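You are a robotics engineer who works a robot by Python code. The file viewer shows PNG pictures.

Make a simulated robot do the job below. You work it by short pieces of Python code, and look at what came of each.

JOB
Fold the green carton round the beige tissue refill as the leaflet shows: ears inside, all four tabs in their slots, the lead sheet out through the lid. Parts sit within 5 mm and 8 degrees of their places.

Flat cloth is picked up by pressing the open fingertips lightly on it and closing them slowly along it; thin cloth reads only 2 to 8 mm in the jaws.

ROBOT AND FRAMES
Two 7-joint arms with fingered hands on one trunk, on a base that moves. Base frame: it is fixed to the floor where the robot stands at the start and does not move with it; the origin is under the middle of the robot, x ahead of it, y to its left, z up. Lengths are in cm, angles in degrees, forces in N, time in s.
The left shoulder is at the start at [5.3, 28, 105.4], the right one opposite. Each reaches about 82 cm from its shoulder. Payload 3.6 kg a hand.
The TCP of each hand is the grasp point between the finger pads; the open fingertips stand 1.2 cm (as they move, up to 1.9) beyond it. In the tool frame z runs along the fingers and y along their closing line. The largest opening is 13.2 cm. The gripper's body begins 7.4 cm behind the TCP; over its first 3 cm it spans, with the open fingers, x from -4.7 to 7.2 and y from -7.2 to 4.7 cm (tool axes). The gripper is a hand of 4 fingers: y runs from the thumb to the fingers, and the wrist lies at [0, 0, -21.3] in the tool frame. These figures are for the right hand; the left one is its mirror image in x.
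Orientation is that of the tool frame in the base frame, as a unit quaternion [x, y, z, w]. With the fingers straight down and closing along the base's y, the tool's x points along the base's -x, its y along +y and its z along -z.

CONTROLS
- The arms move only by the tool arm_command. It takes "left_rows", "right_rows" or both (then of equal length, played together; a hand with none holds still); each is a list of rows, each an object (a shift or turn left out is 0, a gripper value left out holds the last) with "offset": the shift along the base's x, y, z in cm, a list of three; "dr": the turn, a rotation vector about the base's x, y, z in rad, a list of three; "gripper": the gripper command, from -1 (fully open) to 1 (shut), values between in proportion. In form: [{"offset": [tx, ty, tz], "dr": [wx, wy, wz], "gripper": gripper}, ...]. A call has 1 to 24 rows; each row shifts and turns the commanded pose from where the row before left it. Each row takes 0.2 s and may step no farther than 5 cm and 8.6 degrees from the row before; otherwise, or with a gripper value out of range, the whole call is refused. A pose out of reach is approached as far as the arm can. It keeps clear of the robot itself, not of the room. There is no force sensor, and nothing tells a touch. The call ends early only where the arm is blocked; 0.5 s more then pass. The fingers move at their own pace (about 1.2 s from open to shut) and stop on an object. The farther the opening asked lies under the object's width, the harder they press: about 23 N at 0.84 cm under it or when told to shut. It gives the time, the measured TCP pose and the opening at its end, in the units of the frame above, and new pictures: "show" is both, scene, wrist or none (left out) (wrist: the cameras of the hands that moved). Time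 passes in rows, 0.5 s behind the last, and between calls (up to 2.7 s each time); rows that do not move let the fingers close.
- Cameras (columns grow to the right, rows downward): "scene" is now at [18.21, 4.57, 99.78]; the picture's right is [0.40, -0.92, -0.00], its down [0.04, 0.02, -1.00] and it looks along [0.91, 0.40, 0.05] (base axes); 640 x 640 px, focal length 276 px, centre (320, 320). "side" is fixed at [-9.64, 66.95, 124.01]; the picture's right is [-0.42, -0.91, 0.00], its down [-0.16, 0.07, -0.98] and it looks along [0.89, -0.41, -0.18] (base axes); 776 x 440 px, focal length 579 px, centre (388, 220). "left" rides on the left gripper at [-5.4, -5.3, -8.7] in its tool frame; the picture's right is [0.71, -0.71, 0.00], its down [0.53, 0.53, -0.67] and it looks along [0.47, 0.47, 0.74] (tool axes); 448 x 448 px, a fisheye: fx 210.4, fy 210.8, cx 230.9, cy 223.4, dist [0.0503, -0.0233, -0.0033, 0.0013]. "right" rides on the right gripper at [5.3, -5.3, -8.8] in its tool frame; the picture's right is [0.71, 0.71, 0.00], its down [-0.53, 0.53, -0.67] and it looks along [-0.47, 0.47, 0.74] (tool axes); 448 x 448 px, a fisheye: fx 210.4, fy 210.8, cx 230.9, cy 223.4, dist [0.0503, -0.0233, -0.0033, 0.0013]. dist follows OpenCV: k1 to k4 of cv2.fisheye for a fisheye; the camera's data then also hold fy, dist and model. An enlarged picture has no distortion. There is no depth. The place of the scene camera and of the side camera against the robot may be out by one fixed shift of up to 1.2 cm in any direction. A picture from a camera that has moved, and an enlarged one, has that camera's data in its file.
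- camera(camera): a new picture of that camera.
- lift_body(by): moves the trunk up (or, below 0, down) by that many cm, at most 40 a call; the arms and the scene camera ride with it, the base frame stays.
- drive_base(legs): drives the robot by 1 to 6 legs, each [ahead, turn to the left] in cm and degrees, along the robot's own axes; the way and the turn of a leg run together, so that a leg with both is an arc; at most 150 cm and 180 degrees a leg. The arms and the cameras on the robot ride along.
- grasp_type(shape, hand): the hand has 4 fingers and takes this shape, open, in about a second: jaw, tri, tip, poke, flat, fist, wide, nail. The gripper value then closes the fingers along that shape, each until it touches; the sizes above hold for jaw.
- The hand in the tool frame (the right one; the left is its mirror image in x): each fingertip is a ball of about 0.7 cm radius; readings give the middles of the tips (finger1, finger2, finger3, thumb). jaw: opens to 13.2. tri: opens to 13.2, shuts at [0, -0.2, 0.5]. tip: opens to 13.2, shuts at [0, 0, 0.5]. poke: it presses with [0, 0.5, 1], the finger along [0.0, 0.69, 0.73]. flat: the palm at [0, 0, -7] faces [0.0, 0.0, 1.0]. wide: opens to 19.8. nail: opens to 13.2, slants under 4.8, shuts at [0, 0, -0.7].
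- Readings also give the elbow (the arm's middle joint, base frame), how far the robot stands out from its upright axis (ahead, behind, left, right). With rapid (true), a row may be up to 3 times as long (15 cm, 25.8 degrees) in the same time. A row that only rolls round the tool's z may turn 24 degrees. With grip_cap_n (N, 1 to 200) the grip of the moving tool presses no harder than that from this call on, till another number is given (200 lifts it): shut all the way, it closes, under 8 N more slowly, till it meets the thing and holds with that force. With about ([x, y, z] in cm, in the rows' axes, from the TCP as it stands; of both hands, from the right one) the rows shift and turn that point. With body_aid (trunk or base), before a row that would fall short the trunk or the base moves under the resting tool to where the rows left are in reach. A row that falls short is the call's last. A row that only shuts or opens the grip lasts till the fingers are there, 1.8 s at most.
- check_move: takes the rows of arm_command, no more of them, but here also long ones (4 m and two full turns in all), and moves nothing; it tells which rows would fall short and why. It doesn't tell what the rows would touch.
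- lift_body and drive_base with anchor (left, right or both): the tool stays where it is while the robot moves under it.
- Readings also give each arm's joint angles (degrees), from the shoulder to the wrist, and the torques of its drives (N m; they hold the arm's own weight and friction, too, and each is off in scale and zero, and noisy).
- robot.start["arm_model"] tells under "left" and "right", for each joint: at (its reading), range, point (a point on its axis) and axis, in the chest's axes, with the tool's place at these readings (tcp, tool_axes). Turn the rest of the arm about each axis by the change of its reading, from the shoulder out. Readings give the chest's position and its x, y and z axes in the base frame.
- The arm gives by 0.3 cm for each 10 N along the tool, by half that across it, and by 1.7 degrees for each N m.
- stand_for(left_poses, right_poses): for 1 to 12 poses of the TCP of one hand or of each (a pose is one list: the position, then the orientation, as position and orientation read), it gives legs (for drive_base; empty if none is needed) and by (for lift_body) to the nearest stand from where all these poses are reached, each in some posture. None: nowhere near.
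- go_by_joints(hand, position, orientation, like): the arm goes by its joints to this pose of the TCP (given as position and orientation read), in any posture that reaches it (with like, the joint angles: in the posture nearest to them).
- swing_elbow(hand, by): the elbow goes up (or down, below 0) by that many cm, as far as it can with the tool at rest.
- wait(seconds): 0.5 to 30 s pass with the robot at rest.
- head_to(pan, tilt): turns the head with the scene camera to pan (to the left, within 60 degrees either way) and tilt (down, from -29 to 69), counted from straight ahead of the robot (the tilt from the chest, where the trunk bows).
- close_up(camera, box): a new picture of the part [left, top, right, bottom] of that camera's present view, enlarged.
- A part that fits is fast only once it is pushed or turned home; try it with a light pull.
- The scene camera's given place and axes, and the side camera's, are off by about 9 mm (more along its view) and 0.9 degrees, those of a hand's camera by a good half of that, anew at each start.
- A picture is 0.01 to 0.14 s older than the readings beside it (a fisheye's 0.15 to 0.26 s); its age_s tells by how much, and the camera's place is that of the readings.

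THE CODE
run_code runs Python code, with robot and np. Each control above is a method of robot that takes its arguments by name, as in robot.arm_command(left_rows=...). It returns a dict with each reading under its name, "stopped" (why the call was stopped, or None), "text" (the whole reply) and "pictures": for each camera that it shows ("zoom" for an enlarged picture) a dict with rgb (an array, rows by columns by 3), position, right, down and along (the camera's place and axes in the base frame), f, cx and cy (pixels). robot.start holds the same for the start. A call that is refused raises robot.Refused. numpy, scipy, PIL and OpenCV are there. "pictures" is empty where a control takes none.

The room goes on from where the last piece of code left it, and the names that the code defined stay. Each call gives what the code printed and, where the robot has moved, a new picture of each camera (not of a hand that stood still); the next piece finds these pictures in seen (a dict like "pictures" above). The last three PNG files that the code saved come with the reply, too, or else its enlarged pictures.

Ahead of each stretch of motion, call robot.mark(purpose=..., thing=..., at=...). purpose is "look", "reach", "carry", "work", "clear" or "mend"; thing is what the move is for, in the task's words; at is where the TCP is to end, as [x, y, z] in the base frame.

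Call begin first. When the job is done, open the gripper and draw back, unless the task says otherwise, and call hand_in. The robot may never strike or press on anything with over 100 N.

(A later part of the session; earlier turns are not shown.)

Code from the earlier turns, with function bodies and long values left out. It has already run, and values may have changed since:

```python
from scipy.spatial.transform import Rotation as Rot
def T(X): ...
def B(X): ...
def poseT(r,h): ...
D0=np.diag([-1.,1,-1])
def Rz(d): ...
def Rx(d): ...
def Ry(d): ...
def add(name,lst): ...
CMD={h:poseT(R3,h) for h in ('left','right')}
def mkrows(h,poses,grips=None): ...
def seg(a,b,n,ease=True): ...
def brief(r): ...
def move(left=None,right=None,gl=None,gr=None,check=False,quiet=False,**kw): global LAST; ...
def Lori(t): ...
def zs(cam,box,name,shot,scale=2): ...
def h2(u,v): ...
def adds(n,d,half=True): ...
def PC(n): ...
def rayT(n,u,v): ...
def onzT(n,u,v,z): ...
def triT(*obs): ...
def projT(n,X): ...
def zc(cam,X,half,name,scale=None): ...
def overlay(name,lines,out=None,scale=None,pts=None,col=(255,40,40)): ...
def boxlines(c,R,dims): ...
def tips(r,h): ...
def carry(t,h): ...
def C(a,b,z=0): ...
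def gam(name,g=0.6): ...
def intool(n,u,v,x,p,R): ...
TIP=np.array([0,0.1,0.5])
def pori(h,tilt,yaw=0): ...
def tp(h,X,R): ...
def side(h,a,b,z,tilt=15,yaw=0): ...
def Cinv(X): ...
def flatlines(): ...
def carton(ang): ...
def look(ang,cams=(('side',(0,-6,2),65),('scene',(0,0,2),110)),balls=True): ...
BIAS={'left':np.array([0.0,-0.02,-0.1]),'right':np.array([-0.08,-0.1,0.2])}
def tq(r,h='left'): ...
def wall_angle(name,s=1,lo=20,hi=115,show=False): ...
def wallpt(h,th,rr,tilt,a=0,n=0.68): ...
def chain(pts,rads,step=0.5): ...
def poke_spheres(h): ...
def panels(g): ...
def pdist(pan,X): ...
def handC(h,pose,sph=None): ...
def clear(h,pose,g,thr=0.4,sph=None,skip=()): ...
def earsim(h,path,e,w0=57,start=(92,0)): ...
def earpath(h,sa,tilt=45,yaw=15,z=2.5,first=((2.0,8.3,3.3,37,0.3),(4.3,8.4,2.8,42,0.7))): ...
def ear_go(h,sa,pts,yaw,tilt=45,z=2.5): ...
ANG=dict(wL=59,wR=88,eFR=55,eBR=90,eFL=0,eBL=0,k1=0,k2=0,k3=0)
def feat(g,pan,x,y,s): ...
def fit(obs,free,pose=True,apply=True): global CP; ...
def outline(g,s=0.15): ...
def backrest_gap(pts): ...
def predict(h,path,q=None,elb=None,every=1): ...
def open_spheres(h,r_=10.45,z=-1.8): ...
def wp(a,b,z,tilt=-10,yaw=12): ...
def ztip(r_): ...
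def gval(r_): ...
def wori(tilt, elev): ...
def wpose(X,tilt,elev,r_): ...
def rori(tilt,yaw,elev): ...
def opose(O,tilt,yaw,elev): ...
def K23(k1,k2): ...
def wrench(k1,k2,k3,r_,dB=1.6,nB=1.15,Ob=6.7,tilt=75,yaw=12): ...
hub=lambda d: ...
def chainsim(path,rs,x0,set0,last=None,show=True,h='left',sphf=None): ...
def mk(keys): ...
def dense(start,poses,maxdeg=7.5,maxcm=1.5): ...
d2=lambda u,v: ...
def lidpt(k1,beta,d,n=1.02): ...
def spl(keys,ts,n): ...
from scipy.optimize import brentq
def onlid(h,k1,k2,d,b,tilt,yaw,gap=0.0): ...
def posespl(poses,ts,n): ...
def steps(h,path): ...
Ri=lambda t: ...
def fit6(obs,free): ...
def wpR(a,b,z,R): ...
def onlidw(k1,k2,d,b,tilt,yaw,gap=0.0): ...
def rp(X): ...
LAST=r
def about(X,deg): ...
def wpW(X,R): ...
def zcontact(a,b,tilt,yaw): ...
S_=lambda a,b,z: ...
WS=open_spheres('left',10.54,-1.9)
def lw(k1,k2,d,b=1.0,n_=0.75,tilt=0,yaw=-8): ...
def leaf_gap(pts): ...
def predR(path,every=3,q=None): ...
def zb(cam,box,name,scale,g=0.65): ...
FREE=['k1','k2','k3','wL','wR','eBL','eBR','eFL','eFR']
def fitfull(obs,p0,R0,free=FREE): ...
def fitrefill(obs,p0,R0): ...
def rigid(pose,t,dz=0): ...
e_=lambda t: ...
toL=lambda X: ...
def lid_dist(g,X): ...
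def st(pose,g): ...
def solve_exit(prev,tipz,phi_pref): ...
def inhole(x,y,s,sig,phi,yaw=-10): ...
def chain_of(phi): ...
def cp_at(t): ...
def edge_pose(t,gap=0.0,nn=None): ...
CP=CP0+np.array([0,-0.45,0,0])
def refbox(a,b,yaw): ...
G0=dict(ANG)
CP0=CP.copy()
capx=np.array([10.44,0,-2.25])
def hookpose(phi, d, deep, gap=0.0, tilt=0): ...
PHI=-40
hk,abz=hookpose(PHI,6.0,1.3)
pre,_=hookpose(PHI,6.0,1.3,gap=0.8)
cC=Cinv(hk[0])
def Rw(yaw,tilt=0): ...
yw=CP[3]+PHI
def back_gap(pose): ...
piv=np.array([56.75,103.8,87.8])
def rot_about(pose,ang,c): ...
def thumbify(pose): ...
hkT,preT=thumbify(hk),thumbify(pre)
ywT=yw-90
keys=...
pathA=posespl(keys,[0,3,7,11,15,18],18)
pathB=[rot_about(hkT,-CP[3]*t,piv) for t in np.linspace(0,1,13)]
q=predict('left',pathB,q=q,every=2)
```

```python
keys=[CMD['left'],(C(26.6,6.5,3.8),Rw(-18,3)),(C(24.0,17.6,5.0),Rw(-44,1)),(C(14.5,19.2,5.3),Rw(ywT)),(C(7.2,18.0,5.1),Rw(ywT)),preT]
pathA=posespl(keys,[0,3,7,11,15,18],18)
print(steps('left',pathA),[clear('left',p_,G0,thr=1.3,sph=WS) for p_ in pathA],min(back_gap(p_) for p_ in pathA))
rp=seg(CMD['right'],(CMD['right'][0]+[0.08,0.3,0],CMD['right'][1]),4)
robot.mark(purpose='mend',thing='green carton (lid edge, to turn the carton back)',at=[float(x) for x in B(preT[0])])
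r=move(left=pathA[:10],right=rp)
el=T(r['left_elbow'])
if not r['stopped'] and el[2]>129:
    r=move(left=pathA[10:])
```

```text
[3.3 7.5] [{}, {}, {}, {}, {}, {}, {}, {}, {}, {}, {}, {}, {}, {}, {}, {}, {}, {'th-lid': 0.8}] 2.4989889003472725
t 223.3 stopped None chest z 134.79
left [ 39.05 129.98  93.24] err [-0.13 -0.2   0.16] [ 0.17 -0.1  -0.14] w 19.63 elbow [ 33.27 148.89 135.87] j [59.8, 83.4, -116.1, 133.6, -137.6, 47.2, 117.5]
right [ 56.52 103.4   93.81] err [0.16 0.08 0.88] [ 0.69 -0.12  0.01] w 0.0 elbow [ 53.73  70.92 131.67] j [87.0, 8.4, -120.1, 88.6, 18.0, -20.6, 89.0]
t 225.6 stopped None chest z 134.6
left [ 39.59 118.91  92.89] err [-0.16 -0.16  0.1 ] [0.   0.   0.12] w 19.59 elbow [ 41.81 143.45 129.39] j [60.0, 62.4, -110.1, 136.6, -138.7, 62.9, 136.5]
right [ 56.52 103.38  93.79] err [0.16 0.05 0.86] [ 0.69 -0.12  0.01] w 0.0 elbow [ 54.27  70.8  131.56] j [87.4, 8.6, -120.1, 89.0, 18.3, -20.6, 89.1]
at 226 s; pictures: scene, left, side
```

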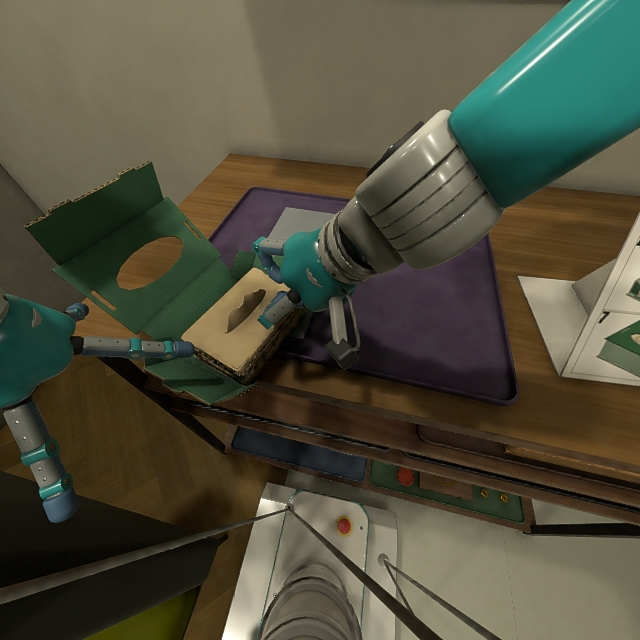

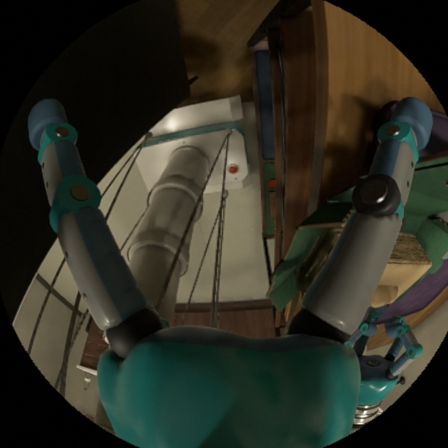

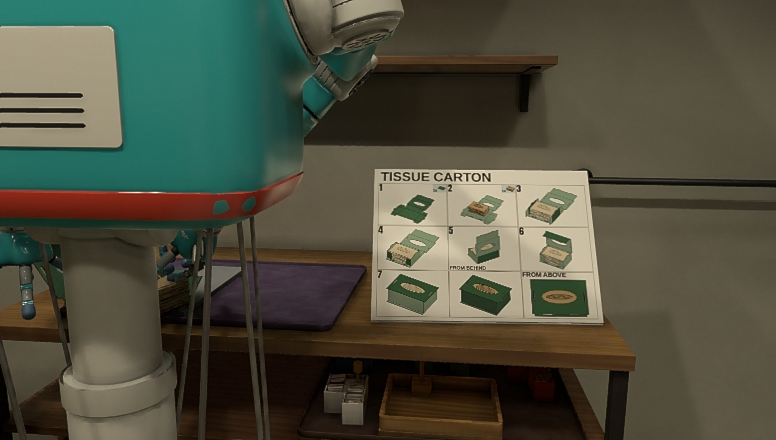

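```python
zb('scene',[0,200,200,400],'s1',2)
X,rad,Nn=handC('left',CMD['left'],WS)
overlay('s1',outline(G0),out='s1o',scale=2,pts=[(C(*X[Nn=='th'][-1]),0.85),(C(*X[Nn=='fx+'][-1]),0.85)])
zb('left',[270,60,448,238],'l1',2)
overlay('l1',outline(G0),out='l1o',scale=2,pts=[(C(*X[Nn=='th'][-1]),0.85)])
print([Cinv(t) for t in tips(LAST,'left')])
```

```text
[array([12.88, 24.4 ,  6.91]), array([-1.83, 23.17,  6.81]), array([-0.52,  8.5 ,  6.86]), array([14.21,  9.69,  6.95])]
at 226 s; pictures: s1o.png, l1.png, l1o.png
```

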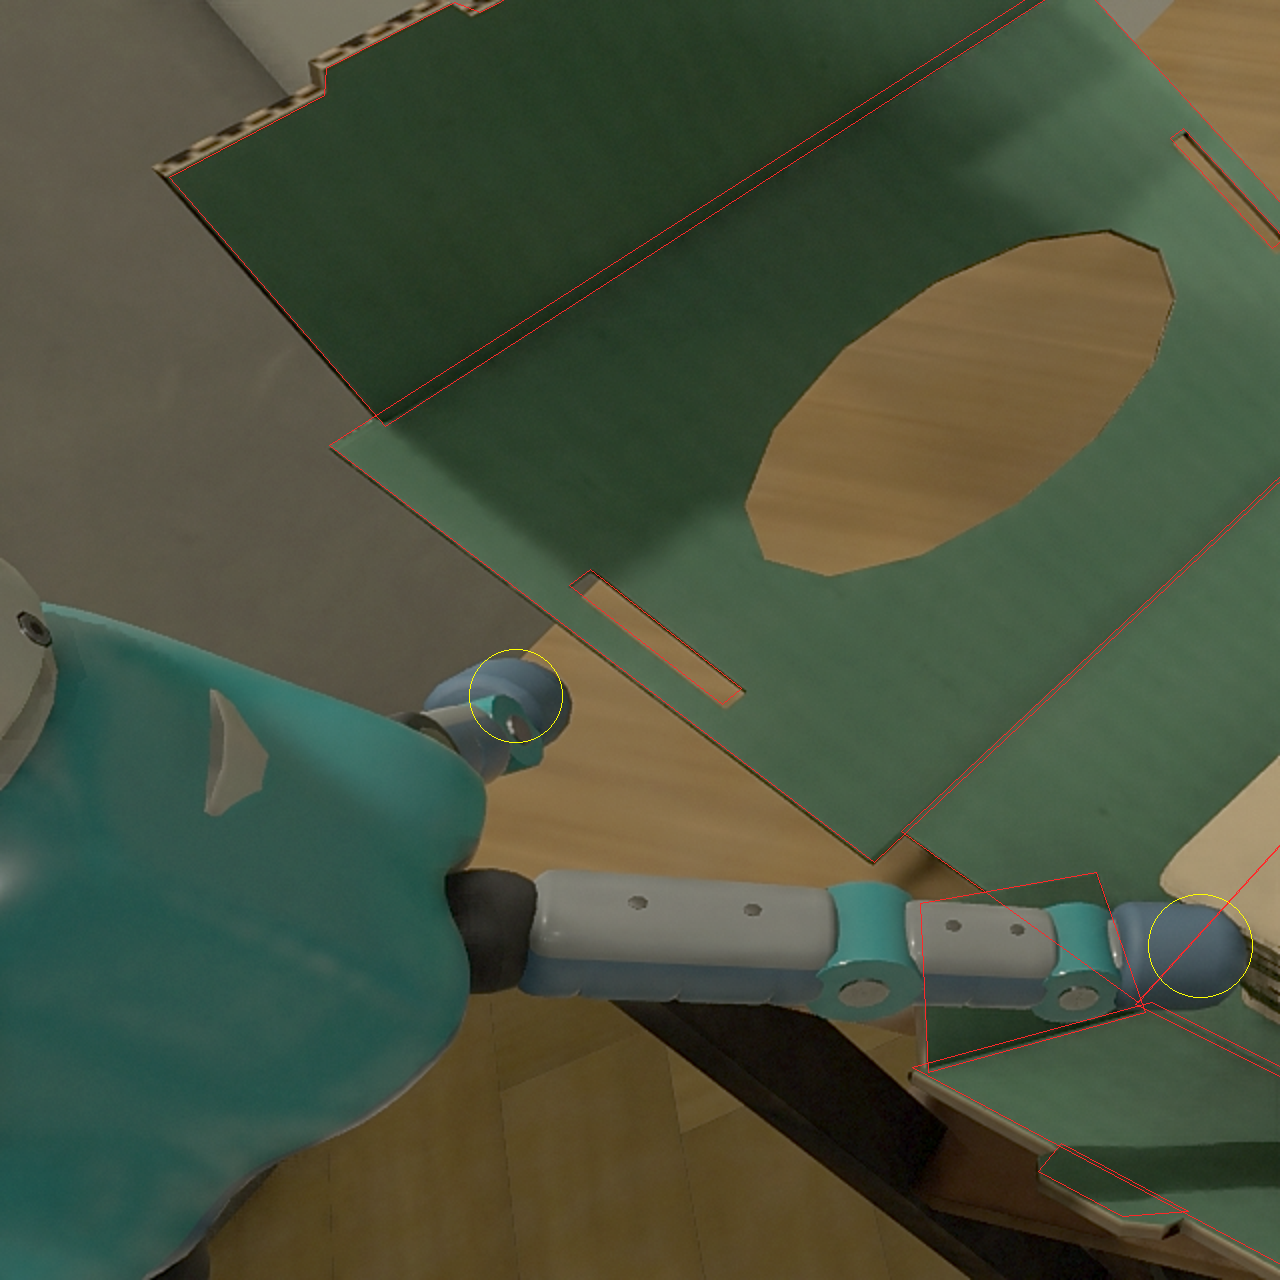

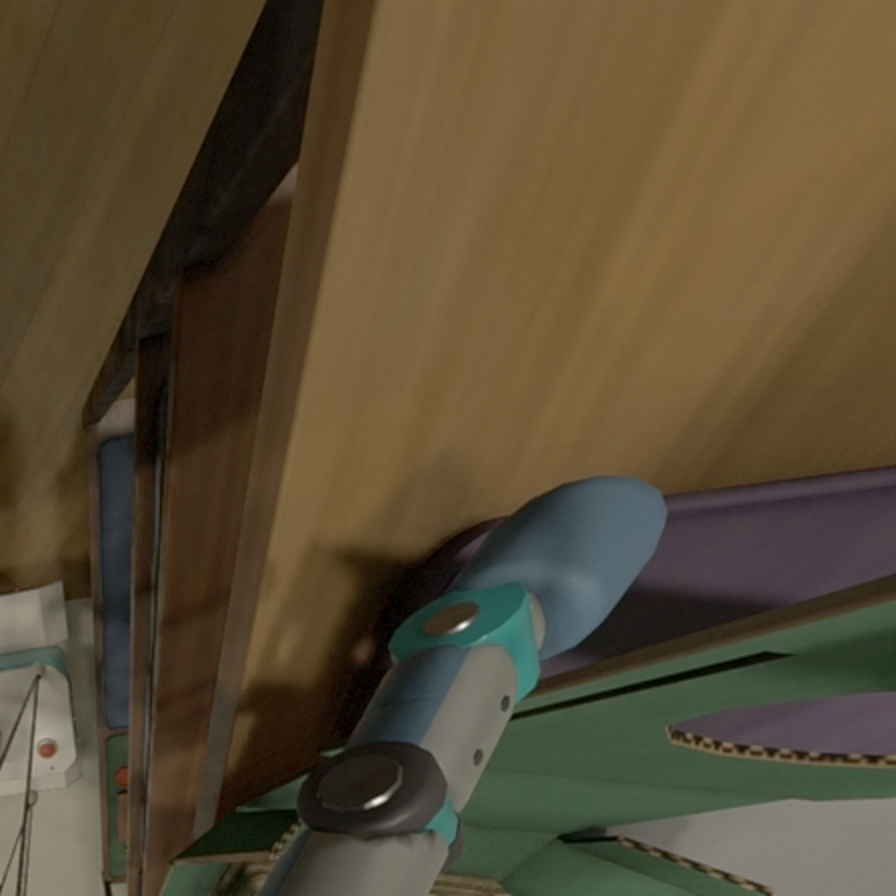

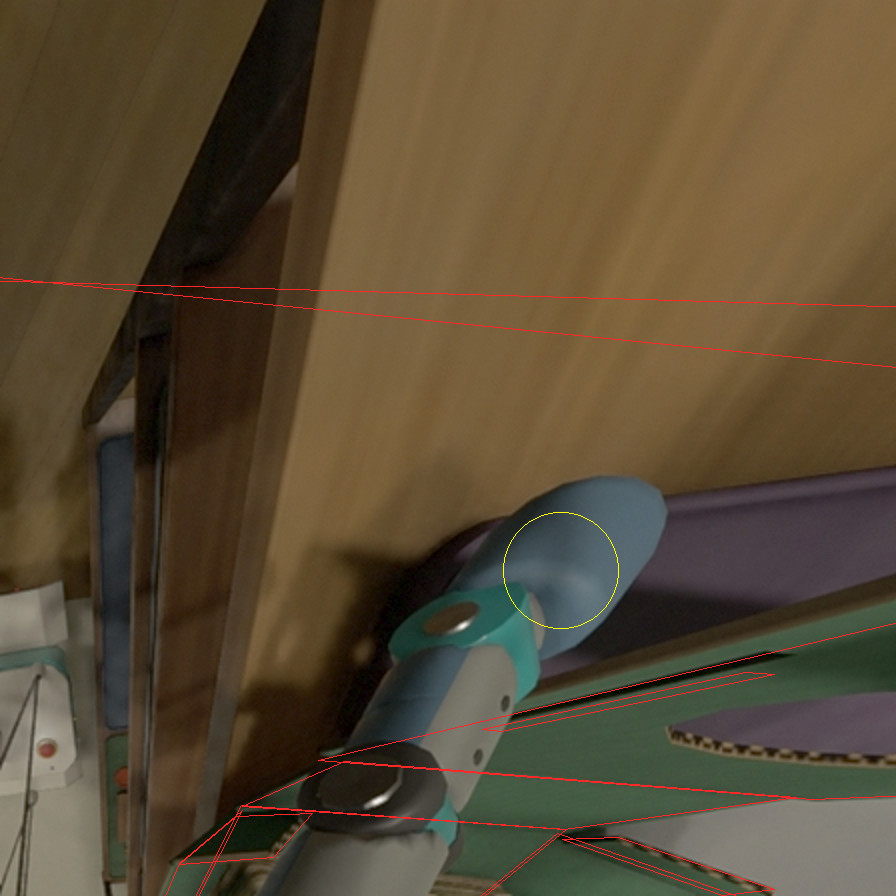

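```python
tipR=poseT(LAST,'right'); tr=tipR[0]+tipR[1]@TIP; piv=np.r_[tr[:2],87.8]; print(piv)
pl=Cinv(piv); 
def cp_rot(ang): return np.r_[piv-Rz(CP0[3]-ang)@pl,CP0[3]-ang]
robot.mark(purpose='mend',thing='green carton (turn it back on its block)',at=[float(x) for x in B(rot_about(hkT,-77.3,piv)[0])])
path=[((preT[0]+hkT[0])/2,hkT[1])]+[rot_about(hkT,-a_,piv) for a_ in (0.3,2.5,5.5,9,12.5,15)]
print(steps('left',path)); r=move(left=path)
CP=cp_rot(15)
zb('scene',[20,150,320,450],'s1',2); overlay('s1',outline(G0)+refbox(-1.75,0,-3),out='s1o',scale=2)
```

```text
[ 56.64 103.75  87.8 ]
[1.3 3.5]
t 227.5 stopped None chest z 134.6
left [ 44.93 122.36  92.91] err [-0.12 -0.16  0.12] [-0.11  0.04  0.2 ] w 19.6 elbow [ 42.06 143.95 133.38] j [68.3, 66.2, -114.6, 128.1, -128.7, 52.0, 110.6]
right [ 56.5  103.23  93.65] err [ 0.13 -0.1   0.72] [ 0.49 -0.32 -0.19] w 0.0 elbow [ 54.27  70.8  131.56] j [87.3, 8.7, -120.1, 89.1, 18.2, -20.7, 89.1]
at 227 s; pictures: scene, left, side, s1.png, s1o.png
```

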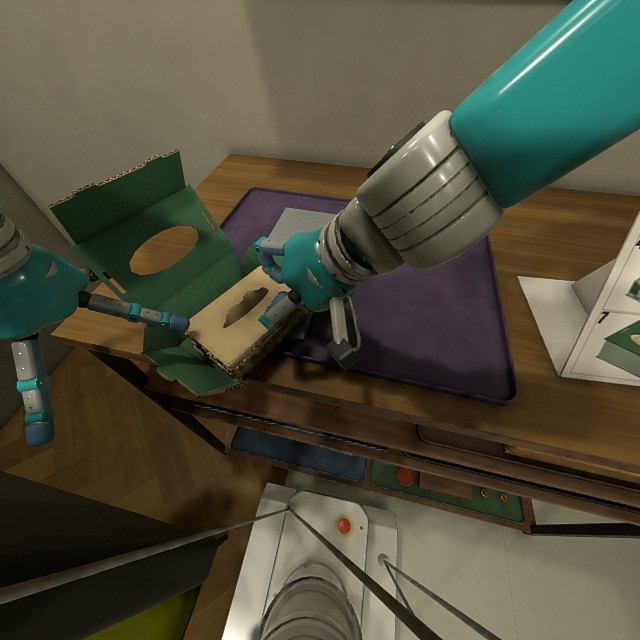

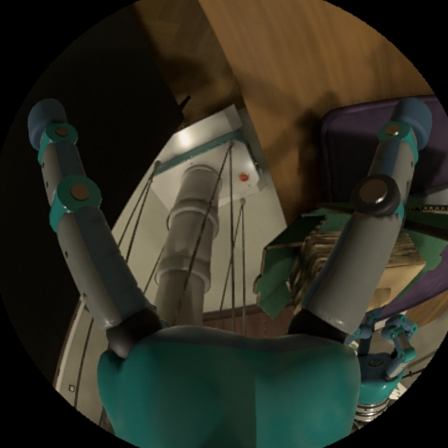

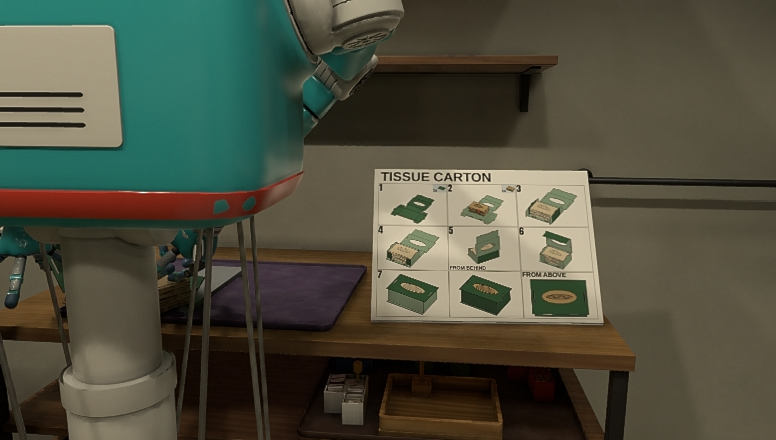

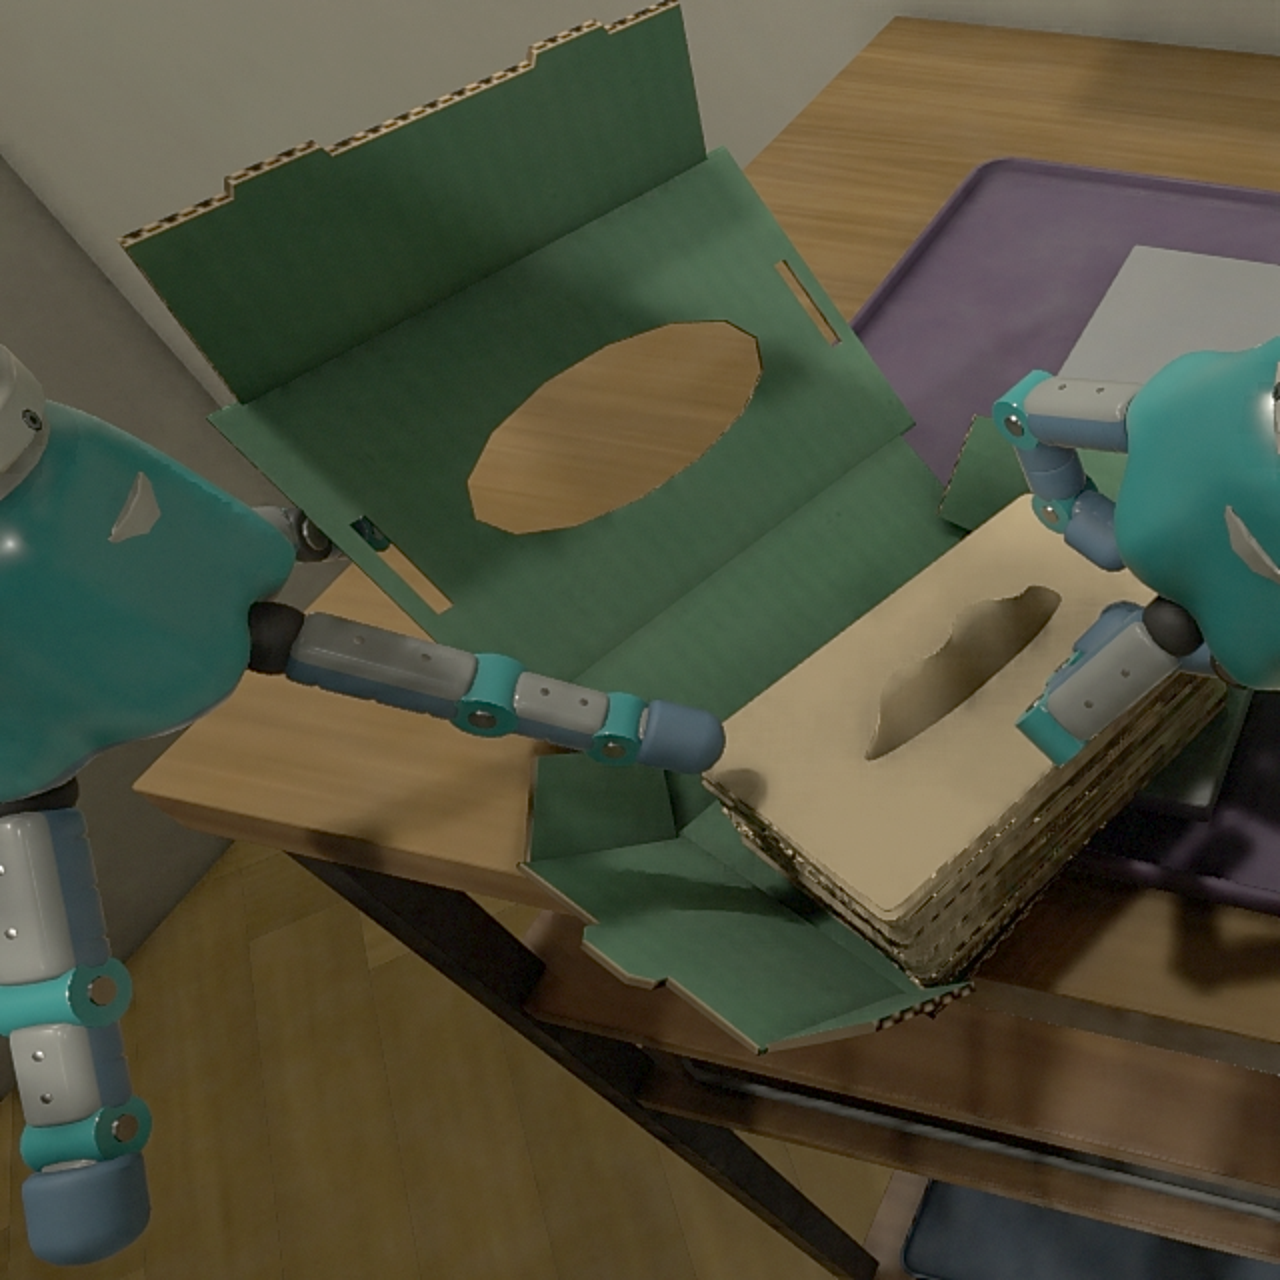

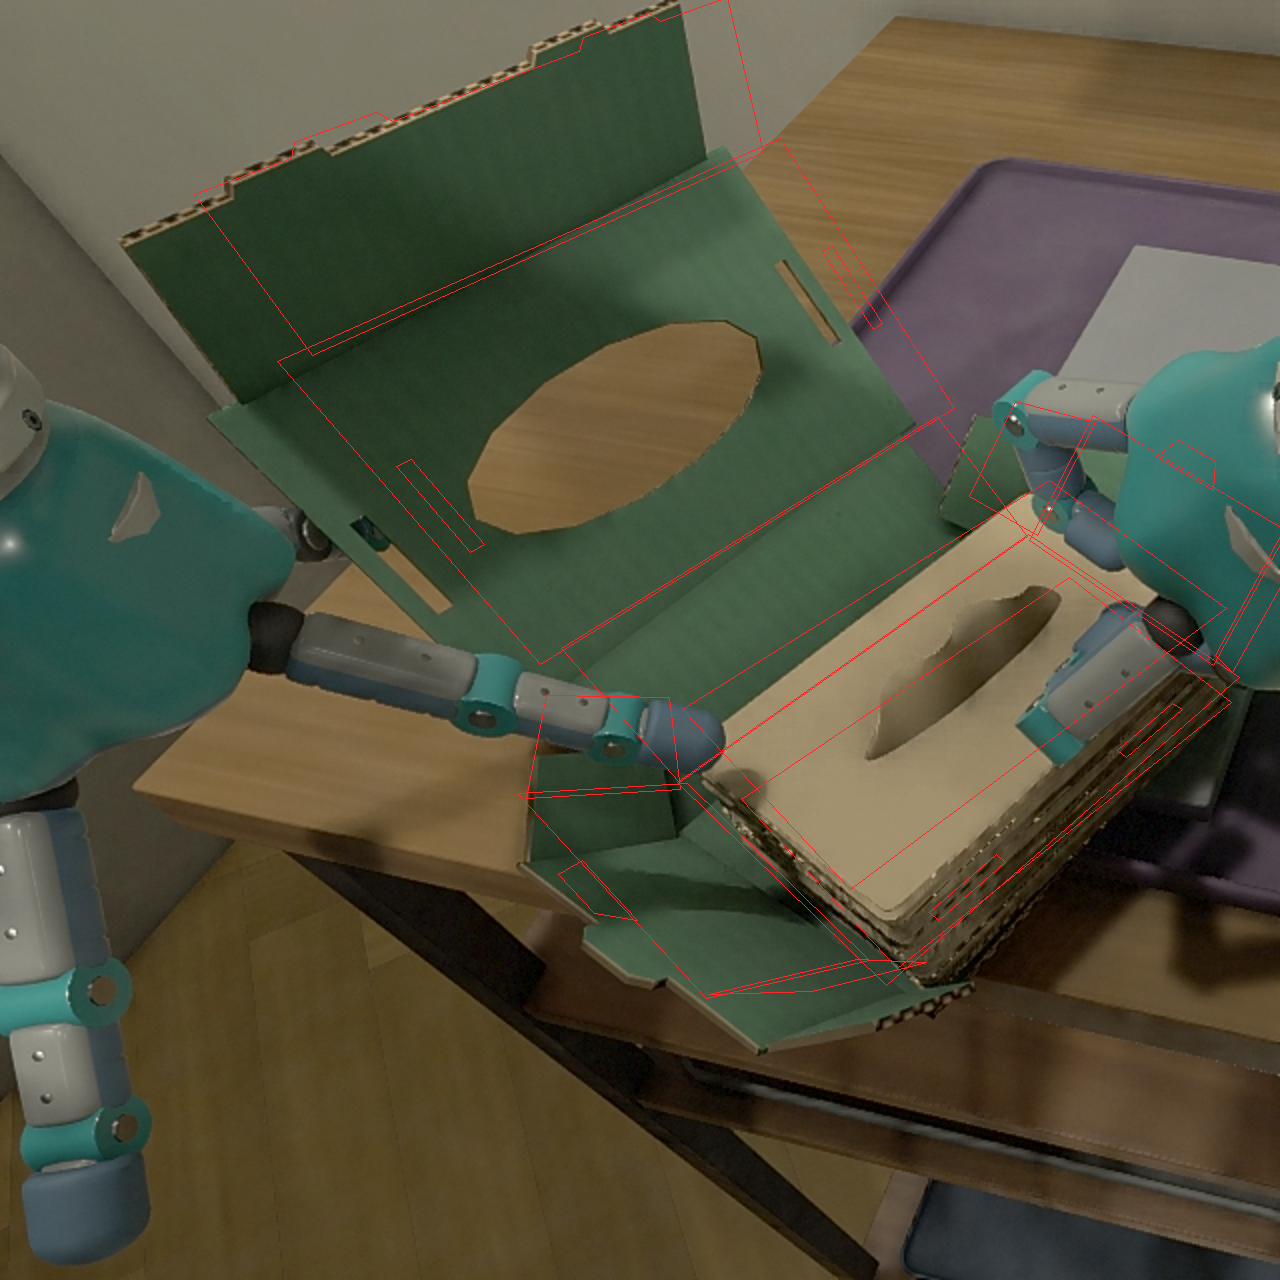

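```python
print(FREE)
obs=[('s1','lid',10.47,8.42,0.15,209,415),('s1','lid',10.47,-8.42,0.15,724,148),('s1','lid',-0.05,-8.42,0.15,914,425),
('s1','lid',6.76,7.84,0.15,350,522),('s1','lid',3.75,7.41,0.15,453,606),('s1','lid',6.76,-7.84,0.15,786,260),('s1','lid',3.75,-7.41,0.15,833,345),
('s1','flap',5.39,7.62,0.15,127,246),('s1','flap',5.39,-7.62,0.15,680,8),
('s1','wL',4.86,5.38,0.15,526,861),('s1','wL',-4.86,5.38,0.15,760,1045),('s1','wL',4.86,0.1,0.15,682,839),('s1','eBR',3.0,4.5,0.15,979,418),('s1','eBR',3.0,0.58,0.15,945,520)]
p,R,g=fitfull(obs,CP[:3],Rz(CP[3]),free=['k1','k2','k3','wL'])
fit(obs,['k1','k2','k3','wL'])
print('pivot in C',Cinv(piv),pl, 'thumb',Cinv(tips(LAST,'left')[3]),LAST['left_fingertips'])
print(clear('left',CMD['left'],ANG,thr=2,sph=WS))
overlay('s1',outline(ANG)+refbox(-1.75,0,-3),out='s1o',scale=2)
```

```text
['k1', 'k2', 'k3', 'wL', 'wR', 'eBL', 'eBR', 'eFL', 'eFR']
[ 54.93 109.28  87.8 ] yaw,pitch,roll [69.7  0.1  0.4] {'k1': 47.7, 'k2': 8.2, 'k3': 52.5, 'wL': 44.7} [1.5 0.5 2.7 1.3 1.9 0.8 0.9 0.2 0.9 2.8 0.9 1.6 0.2 2.9]
pose [ 54.93 109.29  87.8   69.39] {'k1': 47.0, 'k2': 9.3, 'k3': 52.2, 'wL': 45.2} res [2.3 0.7 2.8 1.9 1.4 0.4 0.7 1.7 1.3 2.6 0.3 1.9 0.8 2.9]
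pivot in C [-4.58 -3.55  0.  ] [-4.88 -3.51  0.  ] thumb [15.9   6.25  6.96] [[-10.41, -0.08, -1.82], [-0.04, 10.42, -1.72], [10.38, 0.01, -1.77], [0.02, -10.53, -1.86]]
{'th-lid': -0.36, 'fx+-refill': 1.57}
at 227 s; pictures: s1o.png
```

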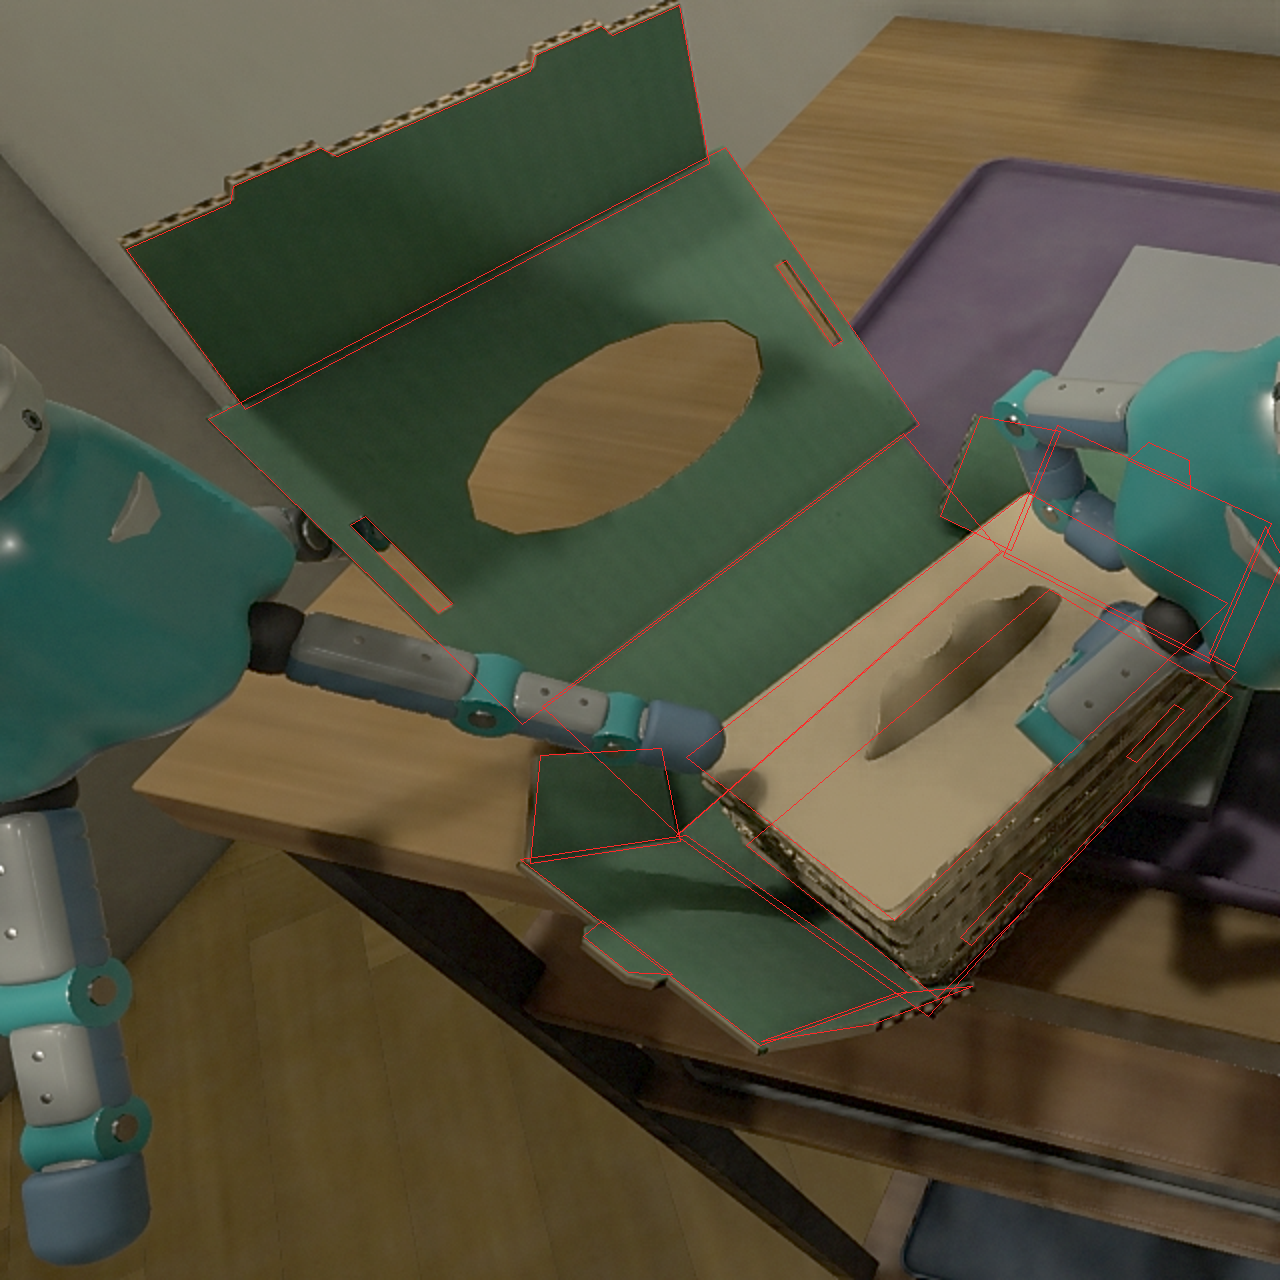

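```python
G1=dict(ANG); CP1=CP.copy(); pl=np.array([-4.6,-3.55,0]); piv=C(*pl); print(piv)
m=WS[1]=='th'; X,rad,_=handC('left',CMD['left'],(WS[0][m],WS[1][m])); pan=panels(G1)['lid']
dd=pdist(pan,X)-rad; i=dd.argmin(); print(WS[0][m][i],(X[i]-pan[0])@pan[1])
Fp=np.array([0,-8.0,-4.3])
print('Fp now',(Cinv(CMD['left'][0]+BIAS['left']+CMD['left'][1]@Fp)-pan[0])@pan[1])
def cp_rot(yaw): return np.r_[piv-Rz(yaw)@pl,yaw]
def hook2(yaw,phi,d,g,n=0.0,gap=0.0):
    global CP
    old=CP.copy(); CP=cp_rot(yaw)
    R=Rz(CP[3]+phi-90)@Rz(180)@D0; a,z=lidpt(g['k1'],180-g['k1']-g['k2'],d,n); pan=panels(g)['lid']
    def pose(b): return (C(a,b,z)-R@Fp-BIAS['left'],R)
    def f(b):
        X,rad,_=handC('left',pose(b),(WS[0][m],WS[1][m])); return (pdist(pan,X)-rad).min()-gap
    b=12.
    while f(b)>0: b-=0.1
    b=brentq(f,b,b+0.1); ps=pose(b); cl=clear('left',ps,g,thr=1.8,sph=WS)
    Xl=handC('left',ps,WS); Xr=handC('right',CMD['right']); hh=(np.linalg.norm(Xl[0][:,None]-Xr[0][None],axis=2)-Xl[1][:,None]-Xr[1][None]).min()
    CP=old; return ps,cl,round(hh,1)
keys=[[69.4,-47,7.3,47,9.3],[68,-30,7.3,45.5,9.3],[63,-10,7.0,44,9.5],[55,0,7.0,44,9.5],[40,0,7.0,44,9.5]]
path=[]
for k in spl(keys,[0,3,6,9,13],13):
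    ps,cl,hh=hook2(k[0],k[1],k[2],dict(G1,k1=k[3],k2=k[4])); path.append(ps); print(k,ps[0],cl,hh)
print(CMD['left'][0],steps('left',path)); predict('left',path,every=2)
```

```text
[ 56.63 103.73  87.8 ]
[ 0.   -7.24 -4.92  0.75] [ 7.69  8.6  -0.49]
Fp now [ 7.45  8.04 -1.27]
[ 69.2  -41.66   7.3   46.5    9.3 ] [ 43.81 121.36  93.29] {'th-lid': -0.0} 7.6
[ 68.69 -35.98   7.3   46.     9.3 ] [ 44.44 120.85  93.22] {'th-lid': -0.0} 7.4
[ 68.  -30.    7.3  45.5   9.3] [ 45.2  120.38  93.15] {'th-lid': 0.0} 7.3
[ 66.84 -23.08   7.22  44.89   9.35] [ 46.23 119.9   93.  ] {'th-lid': 0.0, 'fx+-refill': 1.79} 6.8
[ 65.05 -15.8    7.08  44.28   9.45] [ 47.51 119.49  92.81] {'th-lid': -0.0, 'fx+-refill': 1.59} 6.6
[ 63.  -10.    7.   44.    9.5] [ 48.69 119.29  92.71] {'th-lid': -0.0, 'fx+-refill': 1.49} 6.8
[60.7  -5.43  7.   44.    9.5 ] [ 49.83 119.21  92.71] {'th-lid': 0.0, 'fx+-refill': 1.49} 7.2
[57.99 -1.6   7.   44.    9.5 ] [ 50.99 119.21  92.71] {'th-lid': 0.0, 'fx+-refill': 1.6} 7.5
[55.   0.   7.  44.   9.5] [ 51.98 119.35  92.71] {'th-lid': 0.0, 'fx+-refill': 1.71} 7.3
[51.74  0.    7.   44.    9.5 ] [ 52.87 119.6   92.71] {'th-lid': 0.0, 'fx+-refill': 1.71} 7.7
[48.14  0.    7.   44.    9.5 ] [ 53.86 119.81  92.71] {'th-lid': 0.0, 'fx+-refill': 1.71} 7.9
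[44.22  0.    7.   44.    9.5 ] [ 54.95 119.97  92.71] {'th-lid': -0.0, 'fx+-refill': 1.71} 8.0
[40.   0.   7.  44.   9.5] [ 56.14 120.05  92.71] {'th-lid': 0.0, 'fx+-refill': 1.71} 8.0
[ 45.05 122.52  92.79] [1.8 5.8]
0 [  67.   66. -113.  130. -130.   55.  118.] elbow [ 41.87 143.84 132.7 ] err 0.0 gap 16.7
2 [  66.   64. -110.  128. -128.   56.  127.] elbow [ 42.44 143.24 131.96] err 0.0 gap 17.9
4 [  65.   61. -106.  124. -124.   57.  135.] elbow [ 43.22 142.41 131.24] err 0.0 gap 17.9
6 [  66.   60. -104.  119. -120.   57.  137.] elbow [ 43.84 141.78 131.09] err 0.0 gap 17.9
8 [  67.   59. -104.  115. -116.   56.  132.] elbow [ 44.41 141.26 131.33] err 0.0 gap 18.1
10 [  68.   58. -104.  112. -112.   54.  122.] elbow [ 44.92 140.81 131.79] err 0.0 gap 18.3
12 [  70.   57. -105.  107. -108.   53.  109.] elbow [ 45.64 140.06 132.08] err 0.0 gap 18.5
at 227 s; pictures: none, as the robot has not moved
```

```python
keys=[[69.4,-47,7.45,47,9.3,1.27],[68,-30,7.3,45.5,9.3,0.5],[63,-10,7.0,44,9.5,0.1],[55,0,7.0,44,9.5,0.0],[40,0,7.0,44,9.5,0.0]]
path=[hook2(k[0],k[1],k[2],dict(G1,k1=k[3],k2=k[4]),n=k[5])[0] for k in spl(keys,[0,3,6,9,13],13)]
print(steps('left',path)); r=move(left=path)
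CP=cp_rot(40); ANG.update(k1=44,k2=9.5)
zb('scene',[60,110,380,430],'s1',2); overlay('s1',outline(ANG)+refbox(-1.75,0,-3),out='s1o',scale=2)
```

```text
[1.3 5.8]
t 230.6 stopped None chest z 134.81
left [ 56.01 119.93  92.79] err [-0.13 -0.12  0.08] [-0.02 -0.11  0.3 ] w 19.61 elbow [ 45.63 140.19 132.05] j [69.5, 56.7, -104.0, 107.3, -109.0, 53.4, 110.3]
right [ 56.65 103.19  93.87] err [ 0.29 -0.14  0.94] [ 0.48 -0.21 -0.15] w 0.0 elbow [ 53.88  71.05 131.83] j [87.4, 8.6, -120.3, 88.9, 18.4, -20.7, 89.1]
at 231 s; pictures: scene, left, side, s1.png, s1o.png
```

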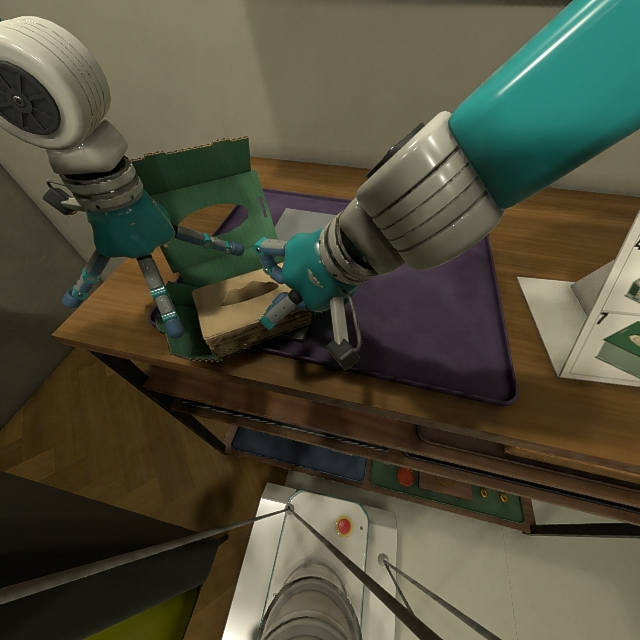

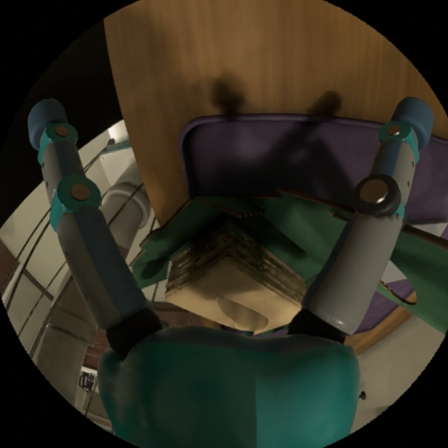

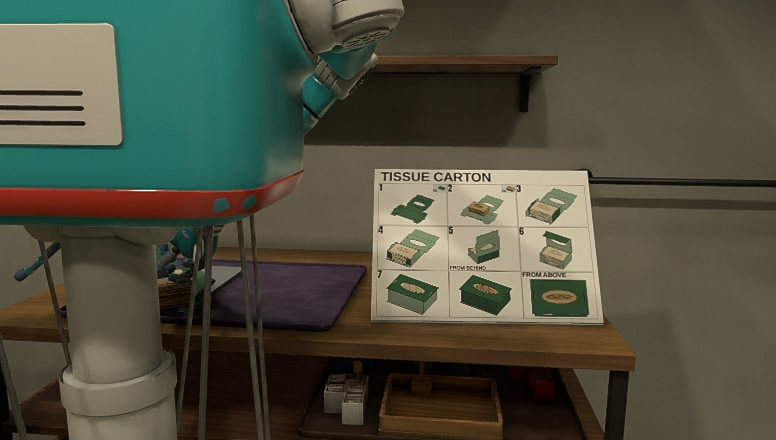

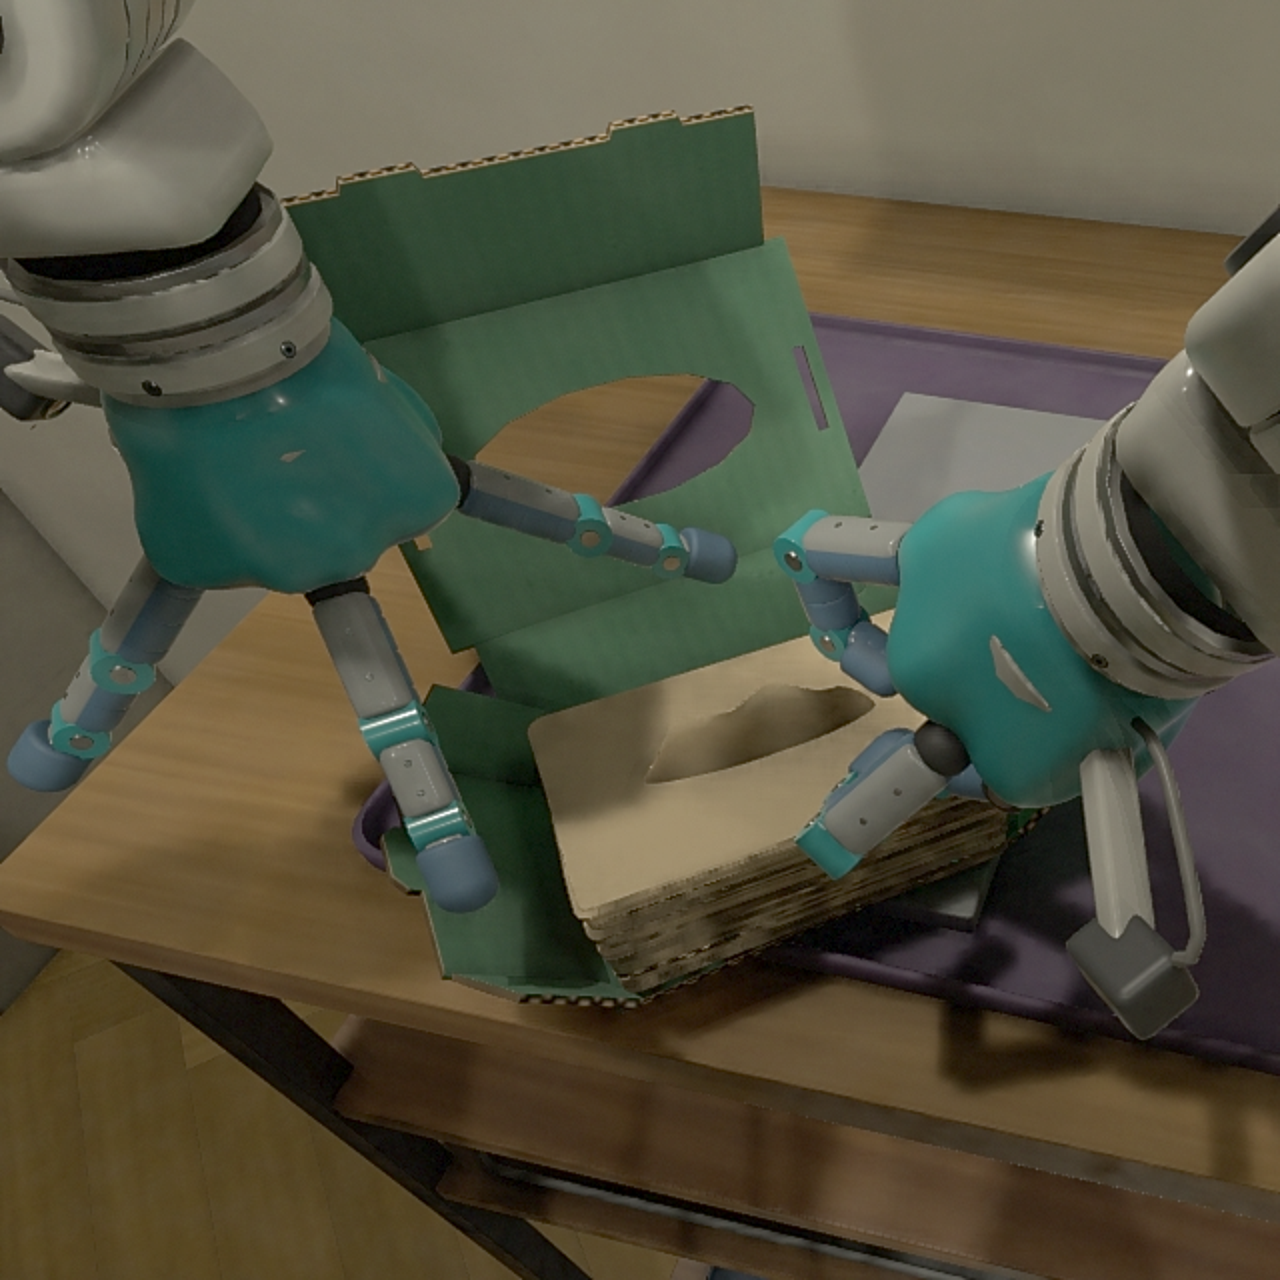

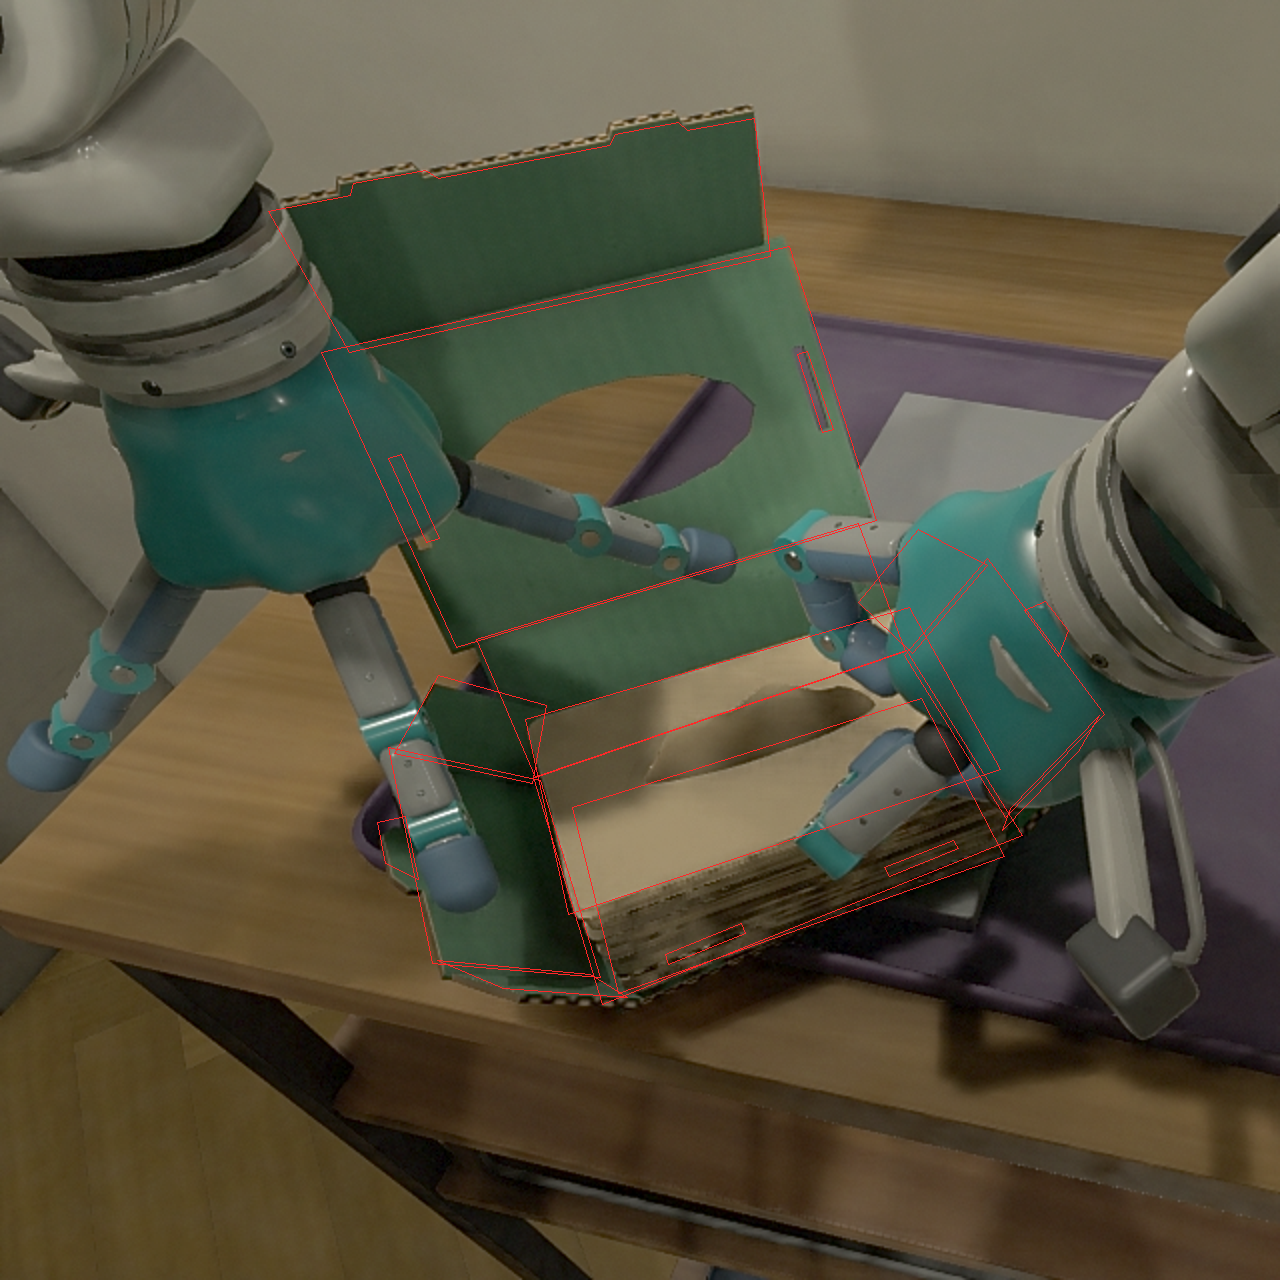

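```python
obs=[('s1','lid',10.47,-8.42,0.15,783,238),('s1','lid',-0.05,8.42,0.15,452,652),('s1','lid',3.75,7.84,0.15,419,549),('s1','lid',6.76,-7.84,0.15,803,346),('s1','lid',3.75,-7.41,0.15,820,430),
('s1','flap',5.39,-7.62,0.15,752,112),('s1','flap',5.39,2.7,0.15,424,177),('s1','flap',5.39,5.3,0.15,339,196),('s1','wL',-4.86,5.38,0.15,445,976),('s1','eBL',3.0,4.5,0.15,434,686),('s1','base',-5.91,7.72,0.15,636,1003)]
fit(obs,['k1','k2','k3','wL'])
tipR=poseT(LAST,'right'); tr=tipR[0]+tipR[1]@TIP; print('tip',tr,Cinv(tr))
print(clear('left',CMD['left'],ANG,thr=2,sph=WS))
pr,Rr=fitrefill([('s1',(4.2,6.8,4.77),531,722),('s1',(-4.2,6.8,4.77),580,912),('s1',(-4.2,6.8,0),627,990),('s1',(0,4.3,4.77),647,781),('s1',(0,-4.3,4.77),874,707)],C(-1.5,0,0.0),Rz(CP[3]-3))
print(Cinv(pr),Rot.from_matrix(Rz(-CP[3])@Rr).as_euler('ZYX',degrees=True))
```

```text
pose [ 58.02 109.2   87.8   42.32] {'k1': 46.7, 'k2': 11.1, 'k3': 51.0, 'wL': 42.1} res [0.4 1.7 1.  0.4 1.2 0.7 2.2 0.8 1.2 0.5 8.6]
tip [ 56.78 103.56  93.54] [-4.72 -3.33  5.74]
{'th-lid': -0.26, 'fx+-refill': 1.69}
[0.5 1.  1.4 7.8 2.4]
[-1.3   0.29 -0.4 ] [-4.04 -1.18  0.5 ]
at 231 s; pictures: none, as the robot has not moved
```

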